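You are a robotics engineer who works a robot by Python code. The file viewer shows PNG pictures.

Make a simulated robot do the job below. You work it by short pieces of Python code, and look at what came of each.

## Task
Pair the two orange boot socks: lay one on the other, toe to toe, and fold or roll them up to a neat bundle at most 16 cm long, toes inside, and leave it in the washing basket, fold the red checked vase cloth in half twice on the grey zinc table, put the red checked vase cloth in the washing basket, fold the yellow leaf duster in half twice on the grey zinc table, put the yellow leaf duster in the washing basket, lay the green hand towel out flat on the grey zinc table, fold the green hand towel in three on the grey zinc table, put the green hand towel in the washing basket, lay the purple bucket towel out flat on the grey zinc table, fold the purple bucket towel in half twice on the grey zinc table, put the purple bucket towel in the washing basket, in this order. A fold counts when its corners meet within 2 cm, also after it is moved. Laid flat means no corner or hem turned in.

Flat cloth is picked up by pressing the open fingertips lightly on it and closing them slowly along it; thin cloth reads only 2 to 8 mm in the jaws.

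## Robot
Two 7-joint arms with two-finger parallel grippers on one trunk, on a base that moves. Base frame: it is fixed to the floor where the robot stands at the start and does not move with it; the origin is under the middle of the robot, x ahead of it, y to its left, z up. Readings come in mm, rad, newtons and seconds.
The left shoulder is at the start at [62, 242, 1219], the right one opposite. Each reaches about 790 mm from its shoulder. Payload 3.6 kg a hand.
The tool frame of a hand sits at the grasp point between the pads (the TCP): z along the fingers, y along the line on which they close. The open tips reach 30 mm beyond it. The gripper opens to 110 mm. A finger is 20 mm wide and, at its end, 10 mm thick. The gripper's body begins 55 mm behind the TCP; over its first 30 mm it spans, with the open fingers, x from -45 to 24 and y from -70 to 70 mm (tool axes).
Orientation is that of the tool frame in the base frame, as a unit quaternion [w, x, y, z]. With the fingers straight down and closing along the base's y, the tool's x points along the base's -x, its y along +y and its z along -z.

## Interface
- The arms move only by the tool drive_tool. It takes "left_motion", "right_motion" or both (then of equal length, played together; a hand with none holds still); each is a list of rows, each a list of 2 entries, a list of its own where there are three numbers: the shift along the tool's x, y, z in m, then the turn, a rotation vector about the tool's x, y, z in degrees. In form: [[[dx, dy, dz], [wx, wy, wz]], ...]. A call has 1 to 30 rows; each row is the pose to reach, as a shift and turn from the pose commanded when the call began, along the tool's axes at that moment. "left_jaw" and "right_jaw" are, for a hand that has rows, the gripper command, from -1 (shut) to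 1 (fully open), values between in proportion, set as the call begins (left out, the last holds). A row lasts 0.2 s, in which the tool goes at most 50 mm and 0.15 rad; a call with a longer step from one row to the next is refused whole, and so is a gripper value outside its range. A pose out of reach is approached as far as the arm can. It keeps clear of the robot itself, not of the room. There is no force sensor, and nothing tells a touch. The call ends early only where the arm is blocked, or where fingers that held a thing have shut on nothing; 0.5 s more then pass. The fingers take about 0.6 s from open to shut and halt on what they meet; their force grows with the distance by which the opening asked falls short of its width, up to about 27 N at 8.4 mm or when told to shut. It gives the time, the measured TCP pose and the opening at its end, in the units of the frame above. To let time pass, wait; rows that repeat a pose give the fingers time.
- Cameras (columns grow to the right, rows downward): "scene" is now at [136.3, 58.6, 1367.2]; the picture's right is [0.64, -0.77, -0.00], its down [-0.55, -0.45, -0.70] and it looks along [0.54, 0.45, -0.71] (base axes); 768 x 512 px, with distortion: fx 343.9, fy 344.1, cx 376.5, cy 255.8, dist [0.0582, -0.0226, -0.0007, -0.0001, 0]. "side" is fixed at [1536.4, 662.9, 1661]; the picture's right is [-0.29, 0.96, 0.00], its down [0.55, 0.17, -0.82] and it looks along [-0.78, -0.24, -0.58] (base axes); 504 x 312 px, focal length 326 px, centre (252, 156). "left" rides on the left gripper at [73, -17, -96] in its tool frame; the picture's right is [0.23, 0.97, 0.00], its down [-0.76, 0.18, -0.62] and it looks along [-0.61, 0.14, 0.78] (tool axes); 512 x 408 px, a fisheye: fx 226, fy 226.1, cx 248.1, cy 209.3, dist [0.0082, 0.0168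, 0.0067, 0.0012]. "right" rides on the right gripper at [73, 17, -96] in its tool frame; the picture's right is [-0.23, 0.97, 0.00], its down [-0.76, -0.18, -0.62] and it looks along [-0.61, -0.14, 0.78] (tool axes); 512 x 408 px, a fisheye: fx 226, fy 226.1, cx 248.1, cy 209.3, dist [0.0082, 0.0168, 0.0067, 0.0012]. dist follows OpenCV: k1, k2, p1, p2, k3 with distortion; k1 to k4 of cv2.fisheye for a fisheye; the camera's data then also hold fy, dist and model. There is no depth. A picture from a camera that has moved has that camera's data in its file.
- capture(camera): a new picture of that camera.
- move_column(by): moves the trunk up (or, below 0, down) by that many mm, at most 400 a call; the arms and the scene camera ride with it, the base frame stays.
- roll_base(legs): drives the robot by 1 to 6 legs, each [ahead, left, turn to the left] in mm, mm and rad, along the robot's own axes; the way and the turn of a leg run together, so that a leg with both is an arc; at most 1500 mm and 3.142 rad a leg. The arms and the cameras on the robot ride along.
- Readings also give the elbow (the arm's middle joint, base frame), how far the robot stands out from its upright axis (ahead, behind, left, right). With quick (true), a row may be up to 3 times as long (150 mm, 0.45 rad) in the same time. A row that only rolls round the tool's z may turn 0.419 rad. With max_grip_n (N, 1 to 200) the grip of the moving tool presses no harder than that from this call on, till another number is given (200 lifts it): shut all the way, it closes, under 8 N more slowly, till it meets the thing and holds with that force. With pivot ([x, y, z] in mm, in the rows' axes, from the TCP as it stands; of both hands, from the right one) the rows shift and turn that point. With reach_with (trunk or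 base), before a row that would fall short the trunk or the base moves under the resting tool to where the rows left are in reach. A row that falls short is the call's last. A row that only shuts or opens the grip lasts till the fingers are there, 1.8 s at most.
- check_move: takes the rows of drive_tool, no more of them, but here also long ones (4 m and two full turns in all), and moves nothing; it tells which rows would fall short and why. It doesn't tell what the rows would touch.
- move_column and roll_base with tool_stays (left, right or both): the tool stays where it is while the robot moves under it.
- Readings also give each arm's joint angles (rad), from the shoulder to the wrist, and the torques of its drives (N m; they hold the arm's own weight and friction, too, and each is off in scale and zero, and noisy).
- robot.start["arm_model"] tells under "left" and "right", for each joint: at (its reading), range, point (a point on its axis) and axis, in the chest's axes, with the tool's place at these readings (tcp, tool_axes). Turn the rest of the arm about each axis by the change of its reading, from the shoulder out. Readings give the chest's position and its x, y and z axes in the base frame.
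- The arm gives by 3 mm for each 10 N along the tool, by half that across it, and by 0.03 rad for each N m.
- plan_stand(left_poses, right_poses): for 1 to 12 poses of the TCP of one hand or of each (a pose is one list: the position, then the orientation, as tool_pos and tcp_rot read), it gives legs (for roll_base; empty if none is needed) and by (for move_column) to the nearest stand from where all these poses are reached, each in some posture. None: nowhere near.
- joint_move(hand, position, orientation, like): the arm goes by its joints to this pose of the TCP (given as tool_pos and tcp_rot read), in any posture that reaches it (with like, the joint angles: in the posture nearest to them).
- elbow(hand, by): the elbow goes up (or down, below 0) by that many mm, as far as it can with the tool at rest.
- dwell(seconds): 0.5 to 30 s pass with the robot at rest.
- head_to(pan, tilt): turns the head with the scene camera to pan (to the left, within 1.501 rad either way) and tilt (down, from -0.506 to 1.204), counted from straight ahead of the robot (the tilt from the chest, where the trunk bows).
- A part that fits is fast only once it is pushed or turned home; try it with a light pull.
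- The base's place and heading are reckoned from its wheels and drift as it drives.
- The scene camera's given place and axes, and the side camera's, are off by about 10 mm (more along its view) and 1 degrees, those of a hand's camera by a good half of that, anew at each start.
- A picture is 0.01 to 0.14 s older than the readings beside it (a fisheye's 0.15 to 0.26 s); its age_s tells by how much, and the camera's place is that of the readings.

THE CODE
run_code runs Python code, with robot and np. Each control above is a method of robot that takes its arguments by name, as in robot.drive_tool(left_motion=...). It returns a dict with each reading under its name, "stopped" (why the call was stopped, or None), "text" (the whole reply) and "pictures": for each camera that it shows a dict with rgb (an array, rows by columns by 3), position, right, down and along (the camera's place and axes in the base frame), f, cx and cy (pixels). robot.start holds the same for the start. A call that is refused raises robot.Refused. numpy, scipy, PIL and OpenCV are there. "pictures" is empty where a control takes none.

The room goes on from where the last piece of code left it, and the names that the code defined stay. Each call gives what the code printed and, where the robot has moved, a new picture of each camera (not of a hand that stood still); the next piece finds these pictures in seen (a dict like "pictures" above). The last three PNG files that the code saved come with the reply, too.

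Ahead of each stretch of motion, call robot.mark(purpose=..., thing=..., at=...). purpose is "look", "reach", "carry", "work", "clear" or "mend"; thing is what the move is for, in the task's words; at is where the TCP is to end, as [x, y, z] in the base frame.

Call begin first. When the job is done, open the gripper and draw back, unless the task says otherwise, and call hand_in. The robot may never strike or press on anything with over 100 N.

Request:
begin()

```text
The code runs in /workdir/runs/start0.
t: 0.0
left_tool_pos: [303.0, 451.9, 1231.8]
left_tcp_rot: [0.001, -0.001, 1.0, 0.002]
left_finger_gap: 110.0
left_joint angles: [0.485, 2.334, -0.23, 1.984, 2.862, -1.796, 0.709]
left_joint torques: [3.76, 8.33, 3.18, -5.34, -0.04, 0.02, 0.06]
left_elbow: [13.0, 472.0, 1425.9]
right_tool_pos: [410.0, 58.9, 1239.3]
right_tcp_rot: [0.002, 0.004, 1.0, 0.002]
right_finger_gap: 110.0
right_joint angles: [2.327, 0.005, -1.693, 1.354, -1.566, 1.957, -2.45]
right_joint torques: [12.64, 3.97, 6.15, -3.85, -0.16, 0.06, -0.03]
right_elbow: [315.0, -214.1, 1402.1]
trunk travel left (down, up): [-334.0, 429.0]
robot x, y, heading: [2.2, 0.8, 0.002]
stands out: [470.0, 270.0, 540.0, 300.0]
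chest position: [43.1, 0.3, 1221.0]
chest axes: [[0.9929, 0.0, -0.1187], [0.0, 1.0, -0.0002], [0.1187, 0.0002, 0.9929]]
head pan, tilt: [0.689, 0.789]
at 0 s; pictures: scene, right, left, side
```

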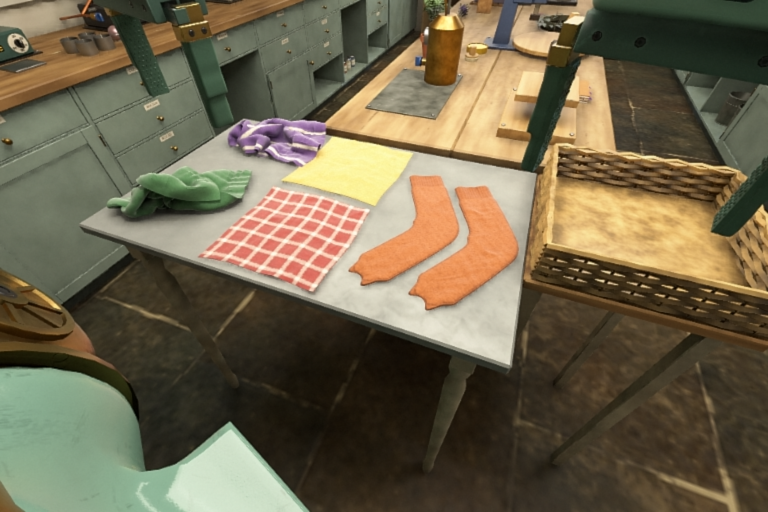

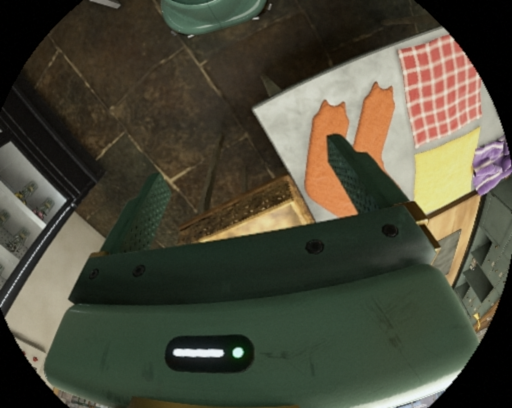

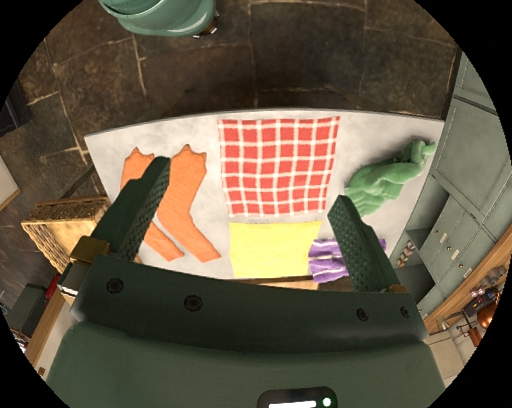

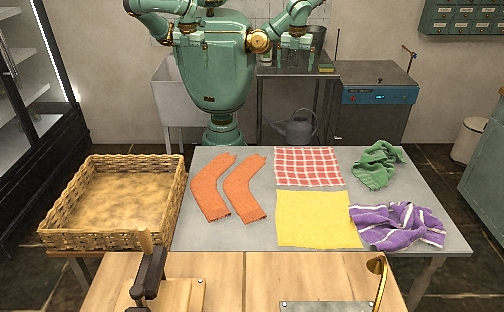

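```python
import numpy as np, cv2, os
from PIL import Image
print(robot.start.keys())
for k,v in robot.start.items():
    if k not in ('pictures','text'): print(k, v)
for n,p in robot.start['pictures'].items():
    print(n, {k:(v if k!='rgb' else v.shape) for k,v in p.items()})
print(os.getcwd(), os.listdir('.'))
print([x for x in dir(robot) if not x.startswith('_')])
```

```text
dict_keys(['stopped', 'text', 't', 'left_tool_pos', 'left_tcp_rot', 'left_finger_gap', 'left_joint angles', 'left_joint torques', 'left_elbow', 'right_tool_pos', 'right_tcp_rot', 'right_finger_gap', 'right_joint angles', 'right_joint torques', 'right_elbow', 'trunk travel left (down, up)', 'robot x, y, heading', 'stands out', 'chest position', 'chest axes', 'head pan, tilt', 'pictures', 'arm_model'])
stopped None
t 0.0
left_tool_pos [303.0, 451.9, 1231.8]
left_tcp_rot [0.001, -0.001, 1.0, 0.002]
left_finger_gap 110.0
left_joint angles [0.485, 2.334, -0.23, 1.984, 2.862, -1.796, 0.709]
left_joint torques [3.76, 8.33, 3.18, -5.34, -0.04, 0.02, 0.06]
left_elbow [13.0, 472.0, 1425.9]
right_tool_pos [410.0, 58.9, 1239.3]
right_tcp_rot [0.002, 0.004, 1.0, 0.002]
right_finger_gap 110.0
right_joint angles [2.327, 0.005, -1.693, 1.354, -1.566, 1.957, -2.45]
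right_joint torques [12.64, 3.97, 6.15, -3.85, -0.16, 0.06, -0.03]
right_elbow [315.0, -214.1, 1402.1]
trunk travel left (down, up) [-334.0, 429.0]
robot x, y, heading [2.2, 0.8, 0.002]
stands out [470.0, 270.0, 540.0, 300.0]
chest position [43.1, 0.3, 1221.0]
chest axes [[0.9929, 0.0, -0.1187], [0.0, 1.0, -0.0002], [0.1187, 0.0002, 0.9929]]
head pan, tilt [0.689, 0.789]
arm_model {'left': {'at': [0.48503, 2.33316, -0.23091, 1.98444, 2.86304, -1.79594, 0.70878], 'range': [[-1.15192, 2.96706], [-0.40143, 2.56563], [-2.56563, 2.56563], [0.03491, 2.51327], [-2.86234, 2.86234], [-2.86234, 2.86234], [-3.00197, 3.00197]], 'point': [[19.5, 173.4, 0.3], [19.5, 241.4, 0.3], [-10.7, 309.1, 57.5], [-53.7, 471.7, 199.9], [39.8, 479.4, 223.1], [233.4, 450.7, 230.3], [240.0, 450.9, 175.7]], 'axis': [[0.0, -1.0, -0.0002], [0.8845, -0.0001, 0.4666], [0.3223, -0.7231, -0.611], [0.1261, 0.6724, -0.7293], [-0.9886, 0.146, -0.0363], [-0.619, -0.6596, 0.4263], [-0.1207, -0.0034, 0.9927]], 'slides': [False, False, False, False, False, False, False], 'tcp': [256.3, 451.4, 41.6], 'tool_axes': [[-0.9927, -0.0009, -0.1207], [-0.0013, 1.0, 0.0033], [0.1207, 0.0034, -0.9927]]}, 'right': {'at': [2.32687, 0.00524, -1.69227, 1.3549, -1.56591, 1.95582, -2.44957], 'range': [[-1.15192, 2.96706], [-0.40143, 2.56563], [-2.56563, 2.56563], [0.03491, 2.51327], [-2.86234, 2.86234], [-2.86234, 2.86234], [-3.00197, 3.00197]], 'point': [[19.5, -174.0, 0.2], [19.5, -242.0, 0.2], [87.6, -242.5, 64.4], [249.0, -214.7, 211.8], [291.3, -131.8, 237.9], [338.4, 57.8, 250.5], [345.1, 58.0, 195.9]], 'axis': [[0.0, -1.0, -0.0002], [0.6863, 0.0002, -0.7273], [0.7273, -0.0054, 0.6863], [-0.6808, 0.121, 0.7224], [0.2407, 0.9684, 0.0646], [-0.4816, 0.6736, -0.5607], [0.1219, 0.0035, -0.9925]], 'slides': [False, False, False,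 False, False, False, False], 'tcp': [361.6, 58.5, 61.9], 'tool_axes': [[-0.9925, 0.0092, -0.1219], [0.0087, 1.0, 0.0046], [0.1219, 0.0035, -0.9925]]}}
scene {'position': array([ 136.3,   58.6, 1367.2]), 'right': array([ 6.359e-01, -7.717e-01, -1.000e-04]), 'down': array([-0.5481, -0.4515, -0.7041]), 'along': array([ 0.5433,  0.4478, -0.7101]), 'f': 343.9, 'cx': 376.5, 'cy': 255.8, 'fy': 344.1, 'dist': array([ 0.0582, -0.0226, -0.0007, -0.0001,  0.    ]), 'model': 'radial', 'age_s': 0.045, 'rgb': (512, 768, 3)}
right {'position': array([ 337.4,   75.9, 1335. ]), 'right': array([0.2359, 0.9718, 0.0017]), 'down': array([ 0.7582, -0.1851,  0.6253]), 'along': array([ 0.6079, -0.1463, -0.7804]), 'f': 226.0, 'cx': 248.1, 'cy': 209.3, 'fy': 226.1, 'dist': array([0.0082, 0.0168, 0.0067, 0.0012]), 'model': 'fisheye', 'age_s': 0.17, 'rgb': (408, 512, 3)}
left {'position': array([ 231.2,  433.9, 1326.8]), 'right': array([-2.282e-01,  9.736e-01,  5.000e-04]), 'down': array([0.7604, 0.1778, 0.6247]), 'along': array([ 0.6081,  0.143 , -0.7809]), 'f': 226.0, 'cx': 248.1, 'cy': 209.3, 'fy': 226.1, 'dist': array([0.0082, 0.0168, 0.0067, 0.0012]), 'model': 'fisheye', 'age_s': 0.236, 'rgb': (408, 512, 3)}
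side {'position': array([1536.4,  662.9, 1661. ]), 'right': array([-0.293 ,  0.9561,  0.    ]), 'down': array([ 0.5523,  0.1692, -0.8163]), 'along': array([-0.7805, -0.2392, -0.5776]), 'f': 325.8, 'cx': 252.0, 'cy': 156.0, 'age_s': 0.029, 'rgb': (312, 504, 3)}
/workdir/runs/start0 ['now.json', '.link', '.new', '.mark', '.shown', 'printed.txt', 'pics']
['Refused', 'start']
at 0 s; pictures: none, as the robot has not moved
```

```python
from scipy.spatial.transform import Rotation as Rot
from scipy.optimize import least_squares
def Rcam(p):
    M=np.array([p['right'],p['down'],p['along']],float)
    U,_,V=np.linalg.svd(M); return U@V   # rows: cam axes in base
def Kmat(p): return np.array([[p['f'],0,p['cx']],[0,p.get('fy',p['f']),p['cy']],[0,0,1.]])
def ray(p,uv):
    uv=np.atleast_2d(np.array(uv,float)).reshape(-1,1,2)
    K=Kmat(p); m=p.get('model')
    if m=='fisheye':
        x=(uv[:,0,0]-K[0,2])/K[0,0]; y=(uv[:,0,1]-K[1,2])/K[1,1]; rd=np.hypot(x,y); th=rd.copy(); k=p['dist']
        for _ in range(20):
            f=th*(1+k[0]*th**2+k[1]*th**4+k[2]*th**6+k[3]*th**8)-rd
            df=1+3*k[0]*th**2+5*k[1]*th**4+7*k[2]*th**6+9*k[3]*th**8
            th=th-f/df
        s=np.sin(th)/np.maximum(rd,1e-9)
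        d=np.stack([x*s,y*s,np.cos(th)],1)
    else:
        n=cv2.undistortPoints(uv,K,np.array(p['dist'],float) if 'dist' in p else np.zeros(5)).reshape(-1,2)
        d=np.c_[n,np.ones(len(n))]; d/=np.linalg.norm(d,axis=1)[:,None]
    return d@Rcam(p)
def onz(p,uv,z):
    d=ray(p,uv); o=np.array(p['position'],float)
    return o+d*((z-o[2])/d[:,2])[:,None]
def proj(p,X):
    X=np.atleast_2d(np.array(X,float)); c=(X-np.array(p['position']))@Rcam(p).T
    K=Kmat(p); m=p.get('model')
    if m=='fisheye':
        r=np.hypot(c[:,0],c[:,1]); th=np.arctan2(r,c[:,2]); k=p['dist']
        rd=th*(1+k[0]*th**2+k[1]*th**4+k[2]*th**6+k[3]*th**8); s=rd/np.maximum(r,1e-9)
        x=c[:,0]*s;y=c[:,1]*s
    else:
        zz=np.maximum(c[:,2],1e-3)
        x=c[:,0]/zz;y=c[:,1]/zz
        if 'dist' in p:
            k=p['dist']; r2=x*x+y*y; bad=r2>2.5; g=1+k[0]*r2+k[1]*r2*r2+k[4]*r2**3
            x,y=x*g+2*k[2]*x*y+k[3]*(r2+2*x*x), y*g+k[2]*(r2+2*y*y)+2*k[3]*x*y
            x=np.where(bad,1e3,x)
    return np.stack([x*K[0,0]+K[0,2],y*K[1,1]+K[1,2]],1)
def tri(obs):
    A=np.zeros((3,3));b=np.zeros(3)
    for p,uv in obs:
        d=ray(p,uv)[0]; M=np.eye(3)-np.outer(d,d); A+=M; b+=M@np.array(p['position'])
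    X=np.linalg.solve(A,b)
    return X,[float(np.linalg.norm(np.cross(X-p['position'],ray(p,uv)[0]))) for p,uv in obs]
def zoom(p,box,s,name,grid=20):
    im=p['rgb'] if isinstance(p,dict) else p
    x0,y0,x1,y1=box
    c=cv2.resize(np.ascontiguousarray(im[y0:y1,x0:x1]),None,fx=s,fy=s,interpolation=cv2.INTER_CUBIC)
    if grid:
        for u in range((x0//grid+1)*grid,x1,grid):
            X=int((u-x0+.5)*s); cv2.line(c,(X,0),(X,8),(0,255,255),1); cv2.putText(c,str(u),(X-12,20),0,0.38,(0,255,255),1)
        for v in range((y0//grid+1)*grid,y1,grid):
            Y=int((v-y0+.5)*s); cv2.line(c,(0,Y),(8,Y),(0,255,255),1); cv2.putText(c,str(v),(10,Y+4),0,0.38,(0,255,255),1)
        for u in range((x0//grid+1)*grid,x1,grid):
            for v in range((y0//grid+1)*grid,y1,grid):
                cv2.circle(c,(int((u-x0+.5)*s),int((v-y0+.5)*s)),1,(0,255,255),-1)
    Image.fromarray(c).save(name)
P0=robot.start['pictures']
zoom(P0['scene'],(60,90,560,390),3,'a.png')
zoom(P0['left'],(10,90,460,310),3,'b.png')
zoom(P0['side'],(20,120,490,290),3,'c.png')
```

```text
at 0 s; pictures: a.png, b.png, c.png
```

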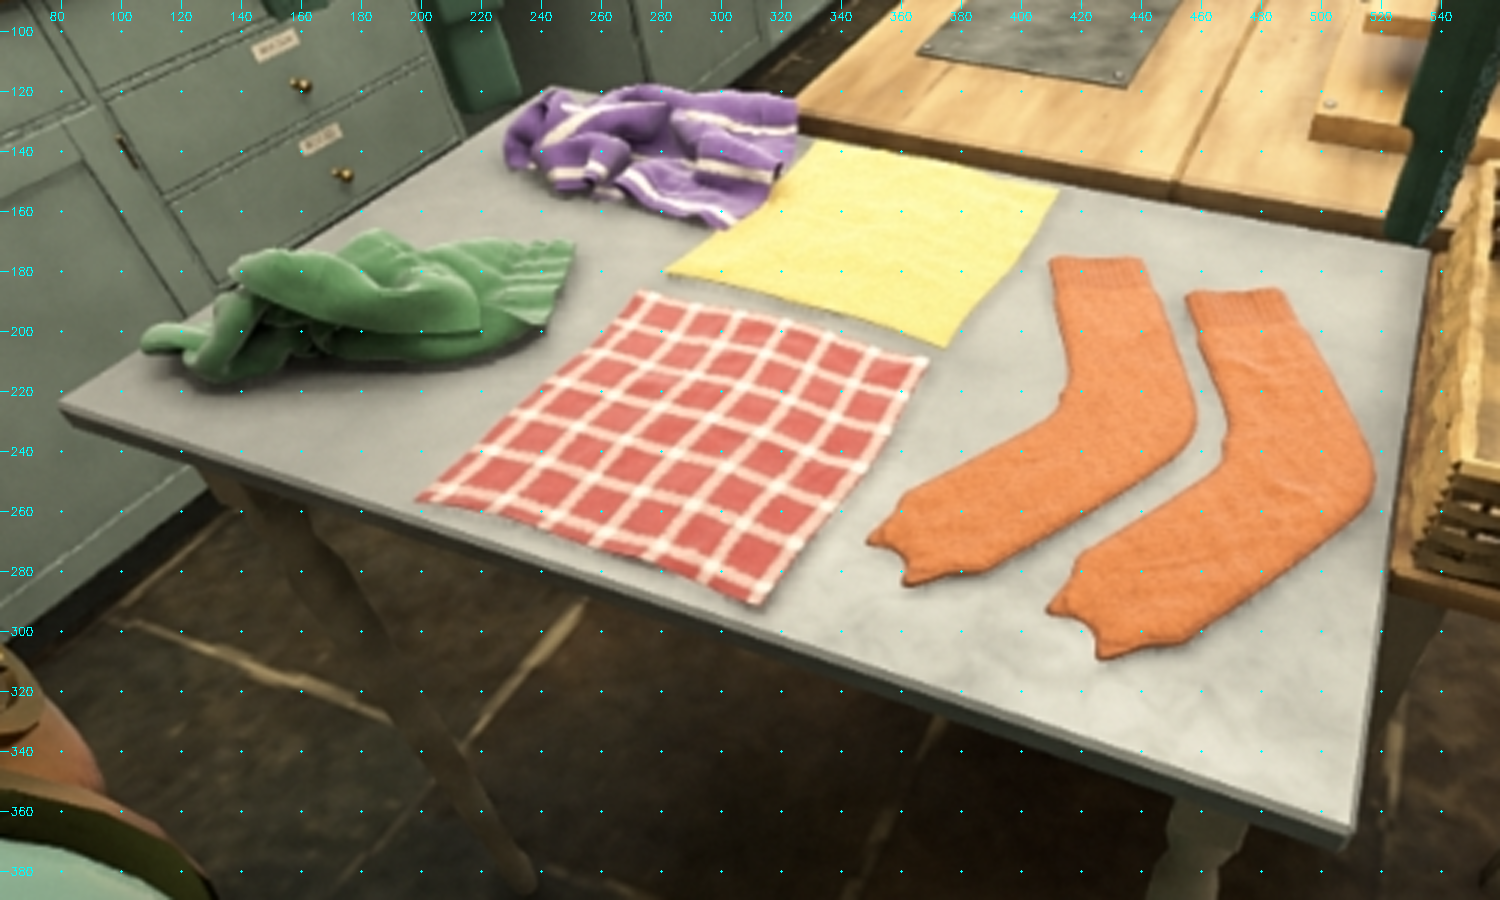

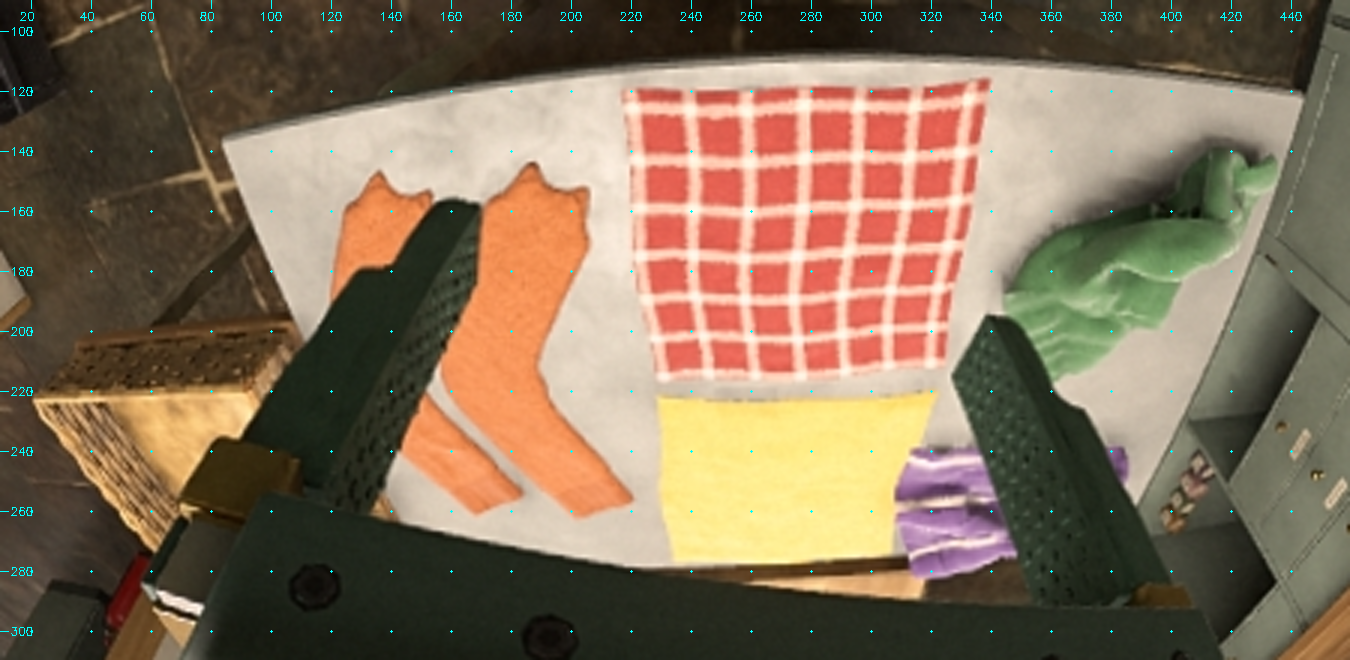

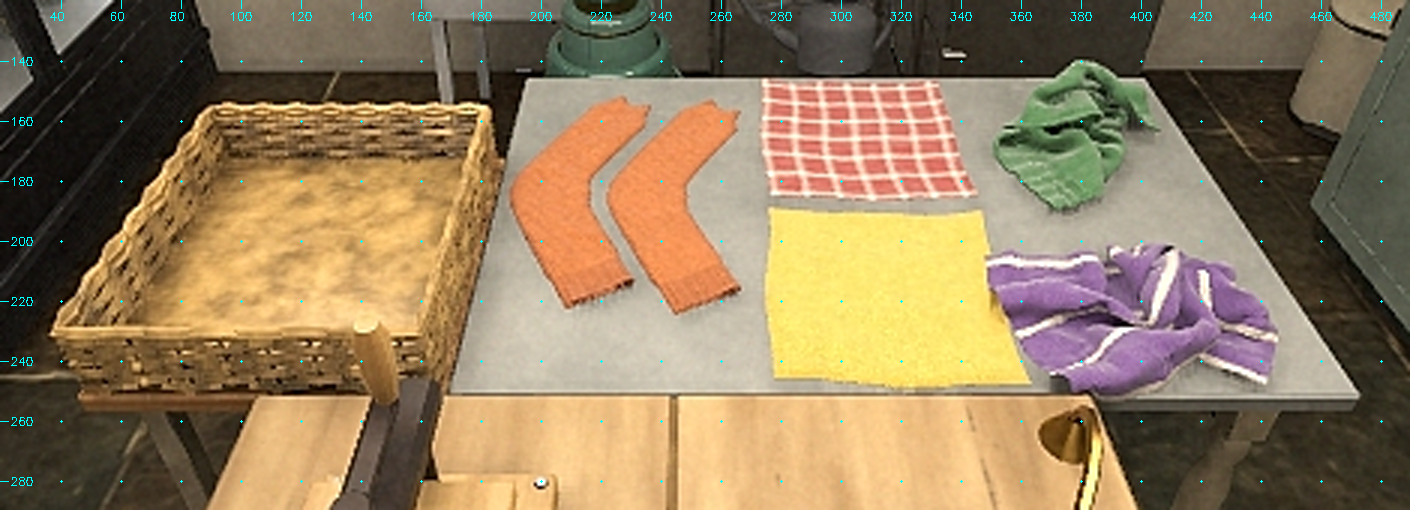

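```python
zoom(P0['right'],(170,10,512,260),4,'a.png')
pts={
'tNR':dict(scene=(510.3,366),left=(83.7,137.3),side=(195.7,146.3)),
'tNL':dict(scene=(80,225.3),left=(444,122),side=(401.7,145.7)),
'tFL':dict(scene=(243.3,118.7),side=(472.3,252.3)),
'tFR':dict(scene=(535.7,173.7),side=(169.3,250)),
'rNL':dict(scene=(198,256.3),left=(339.7,116),side=(332,147)),
'rNR':dict(scene=(313,291.3),left=(217,119.7),side=(273.7,146.3)),
'rFR':dict(scene=(369.3,209),left=(229.3,216.7),side=(276.3,185.3)),
'rFL':dict(scene=(273,186.3),left=(324.3,211.7),side=(345.3,185.3)),
'yNL':dict(scene=(281.3,180),left=(321.7,220.3),side=(347,190)),
'yNR':dict(scene=(375,205.7),left=(228.7,222),side=(276,189.3)),
'yFR':dict(scene=(413,153),left=(234.3,276.3),side=(278,245.7)),
'yFL':dict(scene=(332.3,136.7),side=(363.3,247.3)),
}
for k,v in pts.items():
    X,e=tri([(P0[c],uv) for c,uv in v.items()]); print(k,X.round(0),np.round(e,1))
```

```text
tNR [462.  68. 865.] [6.  1.6 5.5]
tNL [189. 945. 861.] [7.7 8.5 2. ]
tFL [ 734. 1115.  862.] [6.3 6.3]
tFR [1007.  242.  874.] [1.3 1.3]
rNL [293. 651. 866.] [4.1 3.7 1. ]
rNR [371. 403. 871.] [0.3 1.8 1.8]
rFR [622. 477. 872.] [3.4 3.1 1.6]
rFL [544. 724. 871.] [6.2 4.9 2. ]
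yNL [574. 730. 872.] [4.6 5.2 1.5]
yNR [643. 480. 870.] [1.7 3.2 2. ]
yFR [894. 546. 872.] [5.1 7.  3.1]
yFL [824. 797. 872.] [2.4 2.4]
at 0 s; pictures: a.png
```

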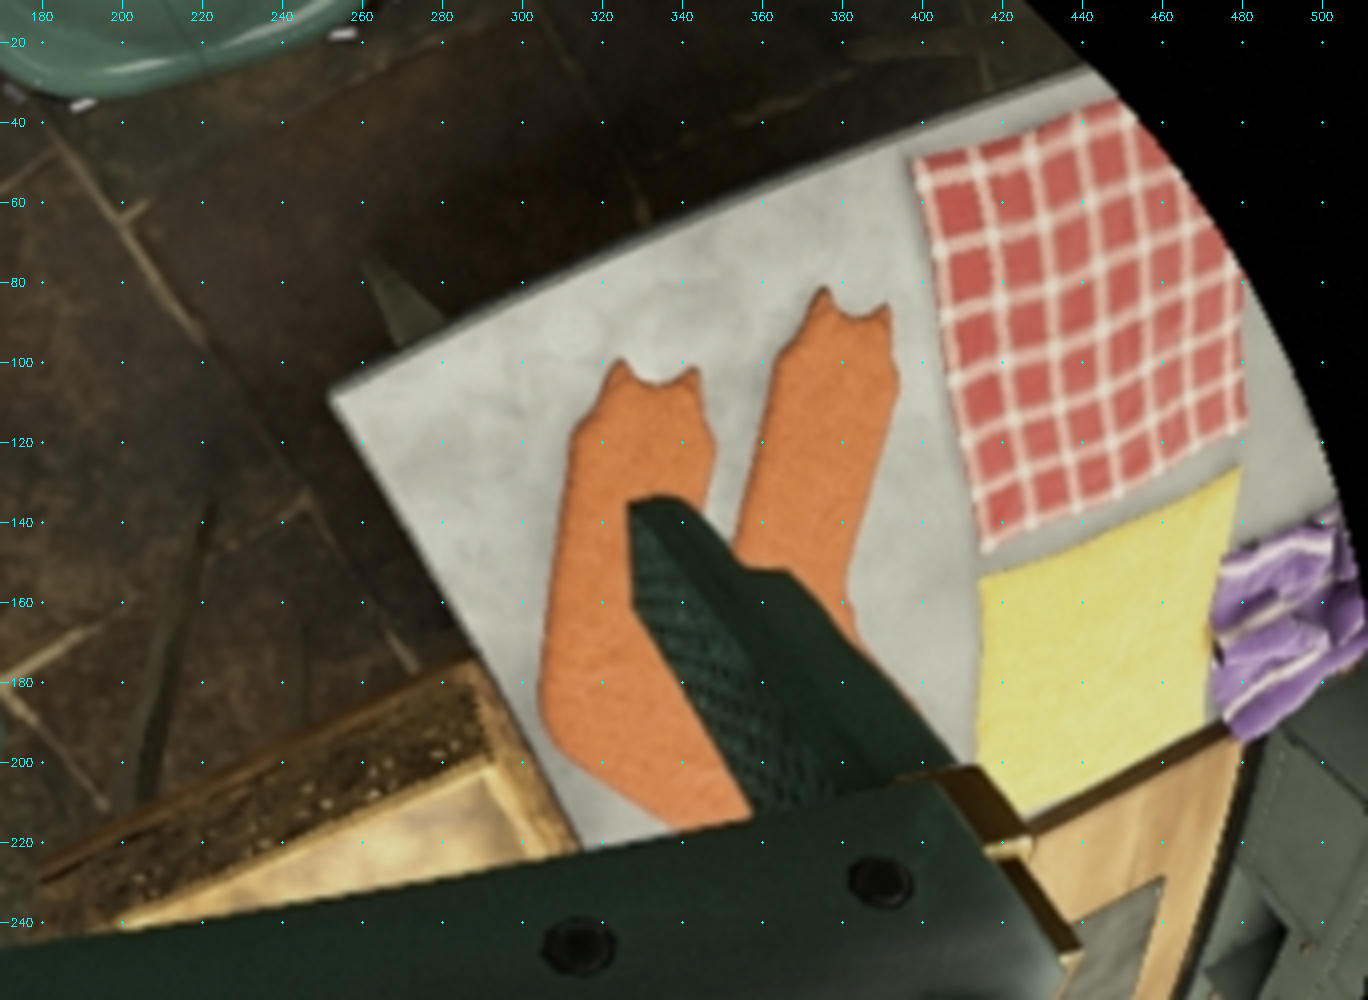

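```python
pts['tNR']['right']=(251.9,109.4); pts['rNR']['right']=(397.9,48.9); pts['rFR']['right']=(415.9,147.9); pts['rFL']['right']=(481.6,116.4)
pts['yNR']['right']=(414.9,154.1); pts['yNL']['right']=(479.9,125.9)
pts['s1']=dict(right=(324.6,99.4),scene=(426.3,309.3),left=(136.3,147),side=(228,152))
pts['s2']=dict(right=(343.6,101.4),scene=(408.7,293),left=(153.3,153.3),side=(236.7,155.3))
pts['s3']=dict(right=(375.6,81.4),scene=(361.3,285),left=(187.3,143.7),side=(257,153.3))
pts['s4']=dict(right=(391.6,85.6),scene=(348.7,271),left=(205.7,152),side=(266.7,157))
CAMS=['scene','side','left','right']
def applyc(p,e):
    R=Rcam(p); q=dict(p); q['position']=np.array(p['position'])+e[:3]@R
    R2=Rot.from_rotvec(np.radians(e[3:6])).as_matrix().T@R
    q['right'],q['down'],q['along']=R2; return q
SIG={'scene':[6,6,10,.6,.6,.6],'side':[6,6,10,.6,.6,.6],'left':[4,4,6,.4,.4,.4],'right':[4,4,6,.4,.4,.4]}
names=list(pts)
X0=np.array([tri([(P0[c],uv) for c,uv in pts[k].items()])[0] for k in names])
def res(x):
    E=x[:24].reshape(4,6); zt=x[24]; X=x[25:].reshape(-1,3); r=[]
    C={c:applyc(P0[c],E[i]) for i,c in enumerate(CAMS)}
    for i,c in enumerate(CAMS): r+=list(E[i]/SIG[c])
    for k,Xk in zip(names,X):
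        for c,uv in pts[k].items(): r+=list((proj(C[c],Xk)[0]-uv)/0.7)
        h={'t':0,'r':2,'y':2,'s':4}[k[0]]
        r.append((Xk[2]-zt-h)/(0.5 if k[0]=='t' else 1.5))
    return np.array(r)
s=least_squares(res,np.r_[np.zeros(24),868,X0.ravel()],loss='soft_l1')
E=s.x[:24].reshape(4,6); print(E.round(2), s.x[24], np.sqrt(np.mean(s.fun**2)))
cov=np.linalg.inv(s.jac.T@s.jac); print('sd z',np.sqrt(cov[24,24]))
XX=dict(zip(names,s.x[25:].reshape(-1,3)))
for k in names: print(k,XX[k].round(1))
CAL={c:E[i].copy() for i,c in enumerate(CAMS)}
ZT=s.x[24]
a=XX['tNL']-XX['tNR']; b=XX['tFR']-XX['tNR']; c=XX['tFL']-XX['tFR']; d=XX['tFL']-XX['tNL']
print([ (np.linalg.norm(v).round(1),np.degrees(np.arctan2(v[1],v[0])).round(2)) for v in (a,b,c,d)])
```

```text
[[-0.97  3.25  5.97 -0.32  0.16  0.96]
 [-1.92 -0.36 -1.7   0.09 -0.2   0.11]
 [-0.92 -3.04 -3.41  0.21 -0.02 -0.38]
 [ 3.59  3.49 -0.08 -0.45  0.28  0.24]] 863.8598610875019 0.5401991814004602
sd z 5.598854382785713
tNR [457.4  62.5 863.8]
tNL [189.6 936.1 863.8]
tFL [ 737.8 1104.   863.7]
tFR [999.4 231.4 863.8]
rNL [290.7 646.1 866.2]
rNR [367.2 398.8 869.5]
rFR [618.3 472.8 867.4]
rFL [542.  719.7 867. ]
yNL [572.3 725.5 867. ]
yNR [638.6 474.  865.9]
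yFR [891.4 540.  866.1]
yFL [822.7 788.9 866.1]
s1 [463.5 217.8 867.6]
s2 [473.8 261.7 867.3]
s3 [435.3 341.5 867.4]
s4 [447.8 384.8 866.1]
[(np.float64(913.7), np.float64(107.04)), (np.float64(567.7), np.float64(17.31)), (np.float64(911.0), np.float64(106.69)), (np.float64(573.3), np.float64(17.03))]
at 0 s; pictures: none, as the robot has not moved
```

```python
TH=np.radians(17.1); TO=np.array([457.4,62.5])
def T2B(t):
    t=np.array(t,float); c,s=np.cos(TH),np.sin(TH); o=t.copy()
    o[...,0]=TO[0]+c*t[...,0]-s*t[...,1]; o[...,1]=TO[1]+s*t[...,0]+c*t[...,1]; return o
def B2T(b):
    b=np.array(b,float); c,s=np.cos(TH),np.sin(TH); o=b.copy(); dx=b[...,0]-TO[0]; dy=b[...,1]-TO[1]
    o[...,0]=c*dx+s*dy; o[...,1]=-s*dx+c*dy; return o
def cal(p,c): return applyc(p,CAL[c])
def topimg(p,xr,yr,z,s):
    xs=np.arange(xr[1],xr[0],-1/s); ys=np.arange(yr[1],yr[0],-1/s)
    Xg,Yg=np.meshgrid(xs,ys,indexing='ij')
    B=T2B(np.stack([Xg.ravel(),Yg.ravel(),np.full(Xg.size,z)],1))
    uv=proj(p,B).astype(np.float32)
    return cv2.remap(np.ascontiguousarray(p['rgb']),uv[:,0].reshape(Xg.shape),uv[:,1].reshape(Xg.shape),cv2.INTER_CUBIC)
def top(p,name,xr=(-50,650),yr=(-450,950),z=None,s=1.0,grid=50,marks=()):
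    z=ZT+2 if z is None else z
    im=topimg(p,xr,yr,z,s)
    gx=range(int(np.ceil(xr[0]/grid))*grid,int(xr[1])+1,grid); gy=range(int(np.ceil(yr[0]/grid))*grid,int(yr[1])+1,grid)
    for x in gx:
        r=int(round((xr[1]-x)*s)); cv2.putText(im,str(x),(2,r+4),0,0.4,(0,255,255),1)
        for y in gy:
            c=int(round((yr[1]-y)*s)); cv2.drawMarker(im,(c,r),(0,200,255),cv2.MARKER_CROSS,5,1)
    for y in gy: cv2.putText(im,str(y),(int((yr[1]-y)*s)-12,12),0,0.4,(0,255,255),1)
    for m in marks: cv2.drawMarker(im,(int(round((yr[1]-m[1])*s)),int(round((xr[1]-m[0])*s))),(0,0,255),cv2.MARKER_TILTED_CROSS,10,1)
    if name: Image.fromarray(im).save(name)
    return im
top(cal(P0['scene'],'scene'),'a.png'); top(cal(P0['side'],'side'),'b.png')
zoom(P0['scene'],(500,110,768,380),4,'c.png')
for k in names: print(k,B2T(XX[k]).round(1))
print('robot',B2T([0,0,0]))
```

```text
tNR [ -0.    0.  863.8]
tNL [9.000e-01 9.137e+02 8.638e+02]
tFL [574.3 913.  863.7]
tFR [567.7   2.1 863.8]
rNL [ 12.3 606.8 866.2]
rNR [ 12.7 348.  869.5]
rFR [274.4 344.8 867.4]
rFL [274.1 603.2 867. ]
yNL [304.8 599.9 867. ]
yNR [294.2 340.  865.9]
yFR [555.2 328.8 866.1]
yFL [562.8 586.9 866.1]
s1 [ 51.5 146.6 867.6]
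s2 [ 74.2 185.5 867.3]
s3 [ 60.9 273.2 867.4]
s4 [ 85.6 310.9 866.1]
robot [-455.5572453    74.75698134    0.        ]
at 0 s; pictures: a.png, b.png, c.png
```

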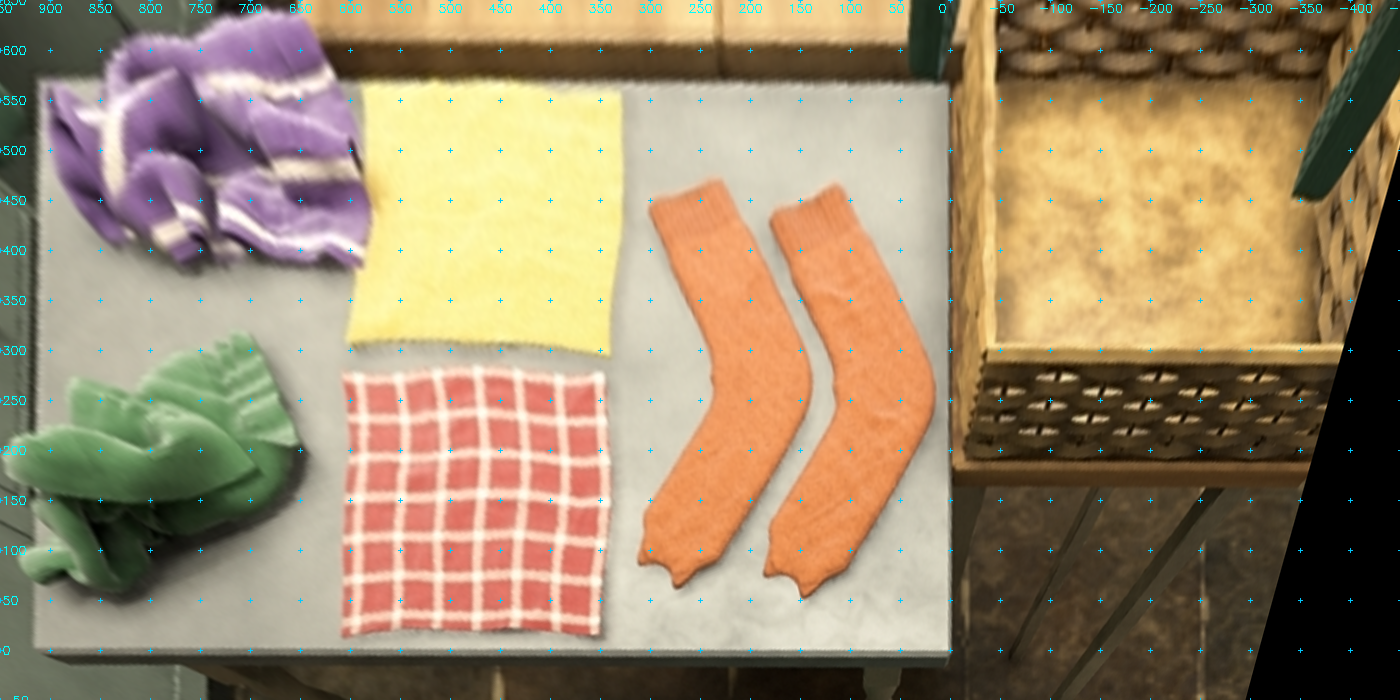

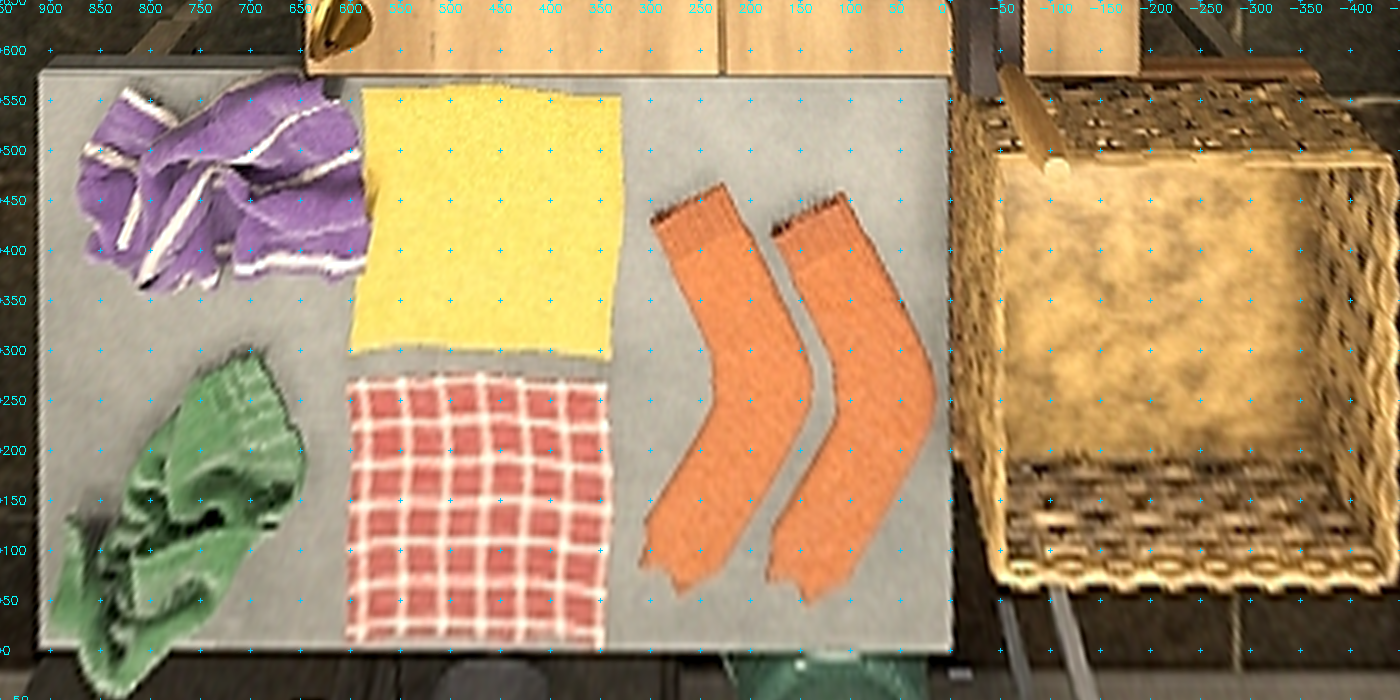

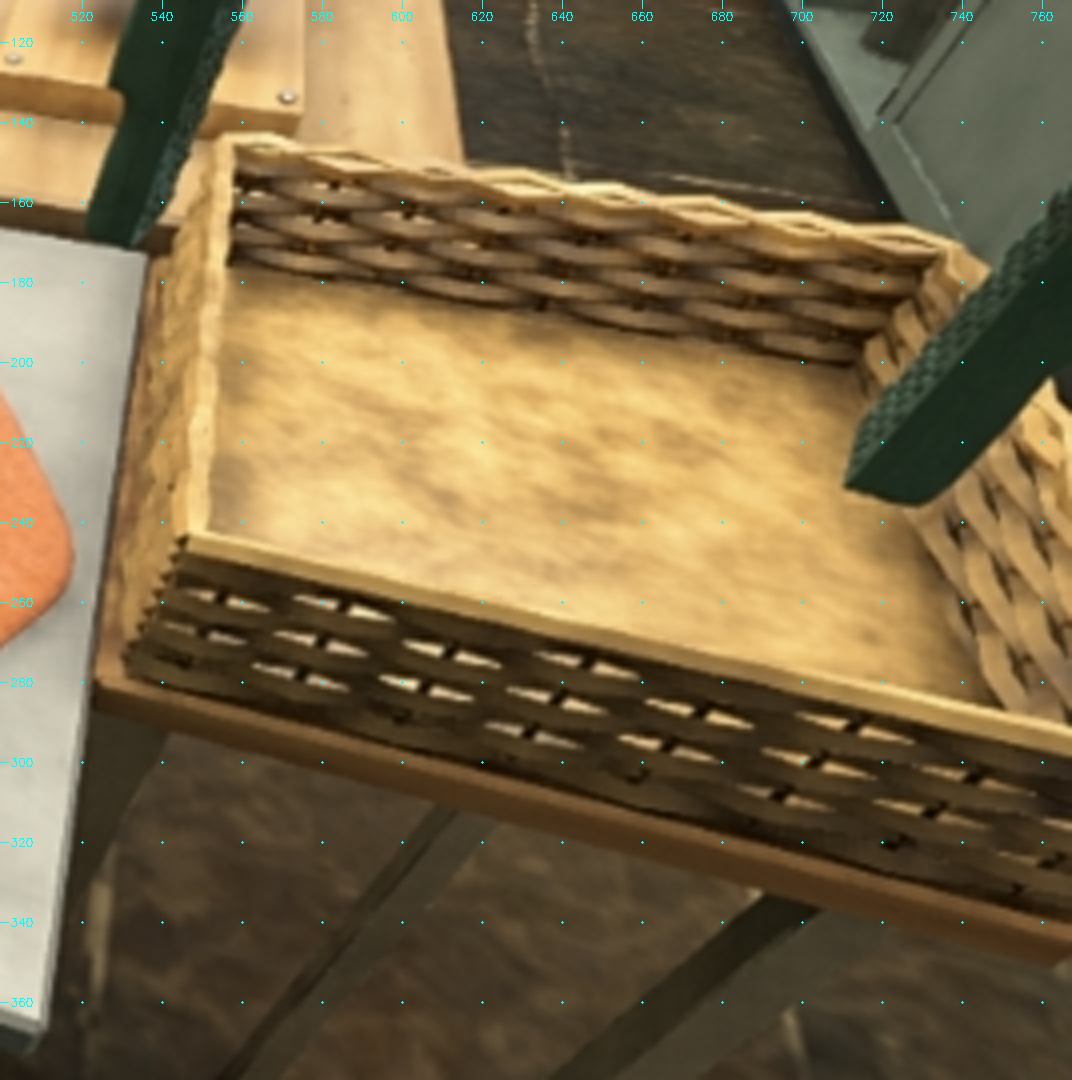

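```python
sc=cal(P0['scene'],'scene'); sd=cal(P0['side'],'side'); lf=cal(P0['left'],'left'); rt=cal(P0['right'],'right')
for n,o in {'rimNL':[(sc,(547.5,243.5)),(sd,(182,155)),(rt,(291,201))],'rimFL':[(sc,(556,145)),(sd,(160,230.5))],'rimFR':[(sc,(738,172)),(sd,(38,230))],'rimNR':[(lf,(21,223)),(sd,(90,155))],
 'standNL':[(sc,(523.5,279)),(rt,(287,174.5)),(lf,(107,195))]}.items():
    X,e=tri(o); print(n,B2T(X).round(0),np.round(e,1))
for z in (850,860,870,880):
    print(z,'floor far edge',B2T(onz(sc,[(560,176),(714,200),(748,284)],z)).round(0).tolist(),'near edge',B2T(onz(sd,[(95,172),(170,172),(67,228)],z)).round(0).tolist())
AM=robot.start['arm_model']
def fk_chest(h,q):
    m=AM[h]; R=np.eye(3); t=np.zeros(3); P=[];A=[]
    for i in range(7):
        a=np.array(m['axis'][i]); a=a/np.linalg.norm(a); p=np.array(m['point'][i])
        P.append(R@p+t); A.append(R@a)
        Ri=Rot.from_rotvec(a*(q[i]-m['at'][i])).as_matrix()
        t=R@(p-Ri@p)+t; R=R@Ri
    return R@np.array(m['tcp'])+t, R@np.array(m['tool_axes']).T, np.array(P), np.array(A)
print(fk_chest('right',np.zeros(7))); print(fk_chest('left',np.zeros(7)))
```

```text
rimNL [193. -16. 952.] [1.  0.9 1.3]
rimFL [565. -15. 946.] [1.7 1.7]
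rimFR [ 564. -366.  947.] [0.8 0.8]
rimNR [ 196. -364.  955.] [0.5 0.5]
standNL [182.  -4. 865.] [3.3 2.6 2.5]
850 floor far edge [[600.0, -59.0, 850.0], [609.0, -388.0, 850.0], [334.0, -383.0, 850.0]] near edge [[167.0, -386.0, 850.0], [168.0, -81.0, 850.0], [467.0, -360.0, 850.0]]
860 floor far edge [[582.0, -56.0, 860.0], [591.0, -379.0, 860.0], [321.0, -373.0, 860.0]] near edge [[180.0, -378.0, 860.0], [181.0, -77.0, 860.0], [476.0, -352.0, 860.0]]
870 floor far edge [[564.0, -53.0, 870.0], [573.0, -370.0, 870.0], [309.0, -364.0, 870.0]] near edge [[192.0, -370.0, 870.0], [194.0, -73.0, 870.0], [485.0, -345.0, 870.0]]
880 floor far edge [[546.0, -50.0, 880.0], [556.0, -360.0, 880.0], [296.0, -355.0, 880.0]] near edge [[205.0, -362.0, 880.0], [206.0, -69.0, 880.0], [494.0, -337.0, 880.0]]
(array([  19.81873827, -241.93385133, -789.75661877]), array([[-1.00000020e+00,  2.31050032e-05,  2.86881663e-04],
       [ 2.76863225e-05,  1.00004840e+00,  2.22699853e-04],
       [-3.19087045e-04,  2.27695459e-04, -9.99963988e-01]]), array([[ 1.95000000e+01, -1.74000000e+02,  2.00000000e-01],
       [ 1.95098945e+01, -2.41999995e+02,  1.77069446e-01],
       [ 1.94963822e+01, -2.41978016e+02, -9.34151275e+01],
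       [ 4.87665714e+01, -2.41908110e+02, -3.11801966e+02],
       [ 1.96318055e+01, -2.41980121e+02, -4.03965246e+02],
       [ 1.97228831e+01, -2.41994424e+02, -5.99733787e+02],
       [ 1.97386058e+01, -2.41991739e+02, -6.54743693e+02]]), array([[ 0.00000000e+00, -9.99999980e-01, -1.99999996e-04],
       [-9.99999945e-01,  5.46064616e-05, -3.28629181e-04],
       [ 3.29718868e-04,  1.77241421e-04, -9.99999930e-01],
       [-2.87905941e-05, -9.99999987e-01, -1.61130870e-04],
       [ 3.77531066e-04,  1.86241250e-04, -9.99999911e-01],
       [ 5.34148294e-05, -8.65828363e-01, -5.00341126e-01],
       [ 2.86891976e-04,  2.22707858e-04, -9.99999934e-01]]))
(array([  19.84384279,  241.31724349, -789.85462465]), array([[-1.00001119e+00,  9.78472662e-05,  4.44268435e-04],
       [ 9.01136495e-05,  1.00000627e+00,  1.16399481e-04],
       [-4.41195610e-04,  1.49261209e-04, -1.00001656e+00]]), array([[ 1.95000000e+01,  1.73400000e+02,  3.00000000e-01],
       [ 1.94936592e+01,  2.41400000e+02,  3.01568611e-01],
       [ 1.95017793e+01,  2.41425371e+02, -9.33315948e+01],
       [ 4.87714128e+01,  2.41408312e+02, -3.11755056e+02],
       [ 1.96982274e+01,  2.41376126e+02, -4.03920824e+02],
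       [ 1.98018497e+01,  2.41269484e+02, -5.99768898e+02],
       [ 1.97886481e+01,  2.41260806e+02, -6.54766713e+02]]), array([[ 0.00000000e+00, -9.99999980e-01, -1.99999996e-04],
       [ 9.99999921e-01, -6.75942026e-06,  3.98033472e-04],
       [-3.43978362e-04, -2.13631912e-04,  9.99999918e-01],
       [ 2.96846171e-05, -9.99999983e-01, -1.81731288e-04],
       [-4.13407583e-04, -1.63272299e-04,  9.99999901e-01],
       [-2.65776353e-04, -8.66000225e-01,  5.00043537e-01],
       [-4.44261029e-04, -1.16397540e-04,  9.99999895e-01]]))
at 0 s; pictures: none, as the robot has not moved
```

```python
zoom(P0['side'],(110,0,350,170),5,'a.png')
zoom(P0['left'],(80,0,300,80),5,'b.png')
for z in (30,150,250,350):
    print(z,onz(lf,[(120,20),(150,33),(190,35),(213,15)],z).round(0).tolist(),onz(rt,[(165,15),(190,33),(230,27),(263,5)],z).round(0).tolist())
def qdown(yaw_deg,tilt=(0,0,0)):
    # tool pointing down, yaw in base frame; yaw=0: closing along y, tool x along -x
    R=Rot.from_rotvec(np.radians(tilt))*Rot.from_euler('z',yaw_deg,degrees=True)*Rot.from_euler('y',180,degrees=True)
    q=R.as_quat(); return [q[3],q[0],q[1],q[2]]
r=robot.plan_stand(left_poses=[list(T2B([400,245,894]))+qdown(17)],right_poses=[list(T2B([130,130,894]))+qdown(17),list(T2B([480,-280,920]))+qdown(17)])
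print(r)
```

```text
30 [[109.0, -323.0, 30.0], [177.0, -128.0, 30.0], [168.0, 99.0, 30.0], [42.0, 198.0, 30.0]] [[-2.0, -275.0, 30.0], [144.0, -177.0, 30.0], [177.0, 33.0, 30.0], [99.0, 226.0, 30.0]]
150 [[120.0, -253.0, 150.0], [181.0, -76.0, 150.0], [173.0, 130.0, 150.0], [59.0, 220.0, 150.0]] [[29.0, -242.0, 150.0], [162.0, -153.0, 150.0], [192.0, 37.0, 150.0], [122.0, 212.0, 150.0]]
250 [[129.0, -195.0, 250.0], [185.0, -33.0, 250.0], [178.0, 156.0, 250.0], [73.0, 238.0, 250.0]] [[56.0, -215.0, 250.0], [177.0, -134.0, 250.0], [204.0, 41.0, 250.0], [140.0, 201.0, 250.0]]
350 [[138.0, -137.0, 350.0], [189.0, 10.0, 350.0], [182.0, 181.0, 350.0], [88.0, 256.0, 350.0]] [[82.0, -188.0, 350.0], [192.0, -114.0, 350.0], [217.0, 44.0, 350.0], [159.0, 190.0, 350.0]]
{'stopped': None, 'text': 'legs: [[300.0, -75.0, 0.0], [0.0, 0.0, 0.524]]\nby: -100.0', 'legs': [[300.0, -75.0, 0.0], [0.0, 0.0, 0.524]], 'by': -100.0, 'pictures': {}}
at 0 s; pictures: scene, side, a.png, b.png
```

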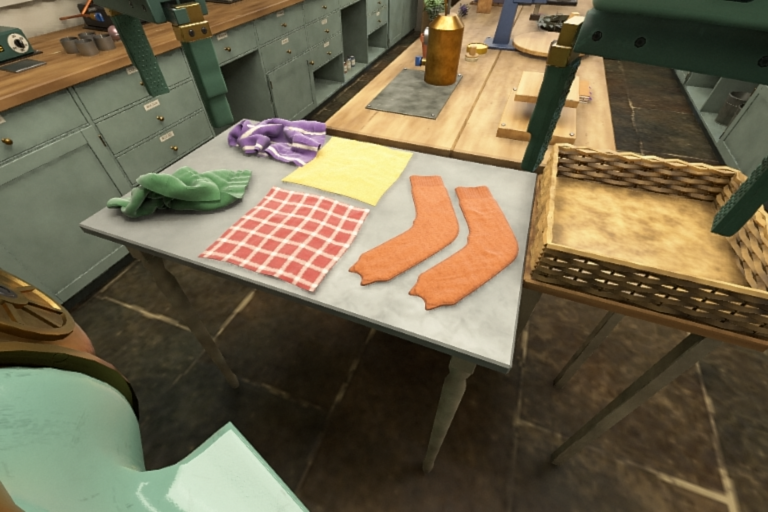

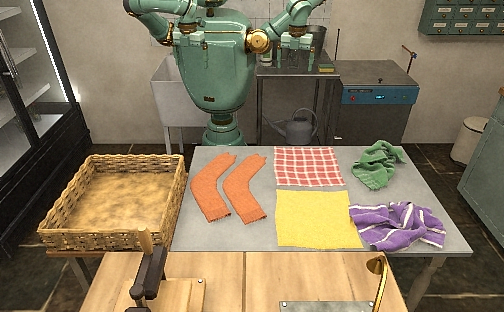

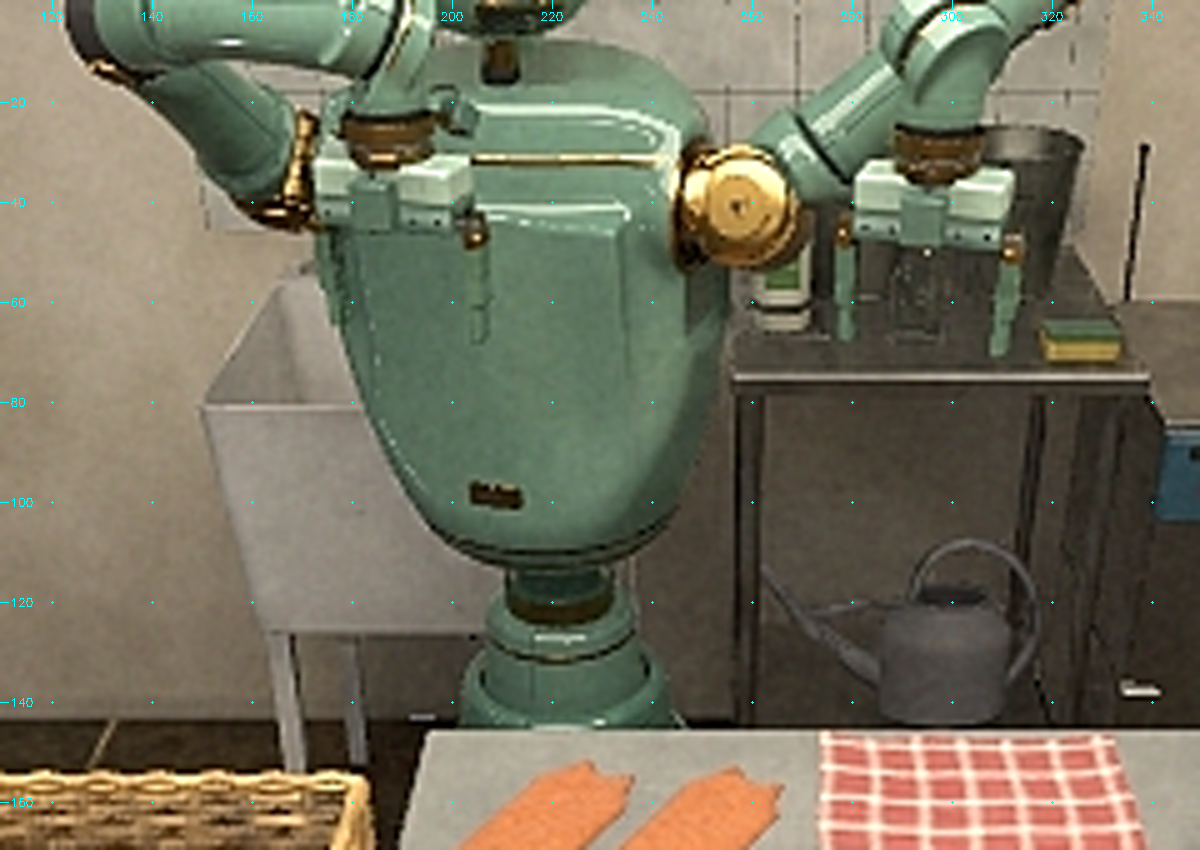

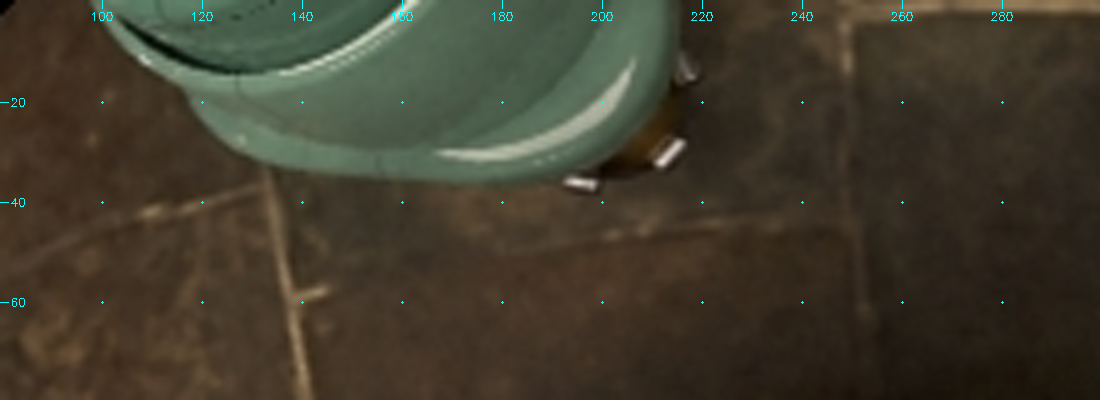

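```python
def ony(p,uv,y):
    d=ray(p,uv); o=np.array(p['position'],float); return o+d*((y-o[1])/d[:,1])[:,None]
print(ony(sd,[(208.5,98.5),(211,111),(206,42),(217,122),(217,144)],0).round(0))
print('leg foot',B2T(onz(sc,[(428,470),(236,386),(552,463),(555,385)],0)).round(0))
print('leg top',B2T(onz(sc,[(463,362)],800)).round(0))
for t in ('left','right'):
    print(t,fk_chest(t,robot.start[t+'_joint angles'])[0])
def tomat(q): return Rot.from_quat([q[1],q[2],q[3],q[0]]).as_matrix()
def toquat(R): q=Rot.from_matrix(R).as_quat(); return [float(q[3]),float(q[0]),float(q[1]),float(q[2])]
def RT(yaw=0,lean=(0,0)):
    """tool orientation in base frame. yaw (deg) in table frame: 0 = closing along table y, camera toward robot.
    lean=(a,b): fingers point a deg toward +x(T), b deg toward +y(T)"""
    Rl=Rot.from_rotvec(np.radians([lean[1],-lean[0],0]))
    return (Rot.from_euler('z',TH)*Rl*Rot.from_euler('z',yaw,degrees=True)*Rot.from_euler('y',180,degrees=True)).as_matrix()
print(RT(0,(30,0))[:,2], RT(0,(0,30))[:,2])
def chest_at(tx,ty,head=0,dz=0,pitch=0.119,cx=41):
    o=T2B([tx,ty,0]); a=TH+np.radians(head); Rz=Rot.from_euler('z',a).as_matrix()
    return o+Rz@np.array([cx,0,1221+dz]), Rz@Rot.from_euler('y',pitch).as_matrix()
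def ik(h,p,R,chest,q0,w=2.0):
    c,Rc=chest; pc=Rc.T@(np.array(p)-c); Rt=Rc.T@R; lim=np.array(AM[h]['range']); q0=np.clip(q0,lim[:,0]+1e-3,lim[:,1]-1e-3)
    def f(q):
        t,Rq,_,_=fk_chest(h,q); return np.r_[t-pc,200*Rot.from_matrix(Rq@Rt.T).as_rotvec(),w*(q-q0)]
    s=least_squares(f,q0,bounds=(lim[:,0],lim[:,1]),max_nfev=60)
    return s.x,np.linalg.norm(s.fun[:6])
# how the trunk goes when lowered is not known; look at check_move replies
print(robot.check_move(left_motion=[[[-0.3,0,0.33],[0,0,0]]])['text'])
print(robot.check_move(left_motion=[[[-0.42,-0.15,0.33],[0,0,0]]])['text'])
print(robot.check_move(left_motion=[[[-0.55,-0.15,0.33],[0,0,0]]])['text'])
```

```text
[[ 151.    0.  948.]
 [ 134.    0.  869.]
 [ 125.    0. 1223.]
 [  68.    0.  768.]
 [  91.    0.  635.]]
leg foot [[  44.   57.    0.]
 [  46.  853.    0.]
 [ 223. -328.    0.]
 [ 515. -331.    0.]]
leg top [[ 16.  64. 800.]]
left [256.38284902 451.60989317  42.06278895]
right [361.75108231  58.32320548  61.89708428]
[ 0.47789651  0.14702016 -0.8660254 ] [-0.14702016  0.47789651 -0.8660254 ]
left hand would fall short: row 1 (row 1: joint 1, 2, 5 at its end (1 is at the shoulder); short by 45.0 mm and 0.0 rad; another posture of the arm reaches the last pose; with reach_with the robot looks for a place from which the rows are in reach)
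left hand would fall short: row 1 (row 1: joint 1, 2 at its end (1 is at the shoulder); short by 162.0 mm and 0.0 rad; the last pose is in reach with the trunk moved by -200.0 mm; with reach_with the robot looks for a place from which the rows are in reach)
left hand would fall short: row 1 (row 1: joint 1, 2 at its end (1 is at the shoulder); short by 284.0 mm and 0.0 rad; no clear posture reaches the last pose from here; it does with the base 200.0 mm ahead and 0.0 to the left and the trunk moved by -150.0; with reach_with the robot looks for a place from which the rows are in reach)
at 0 s; pictures: scene, side
```

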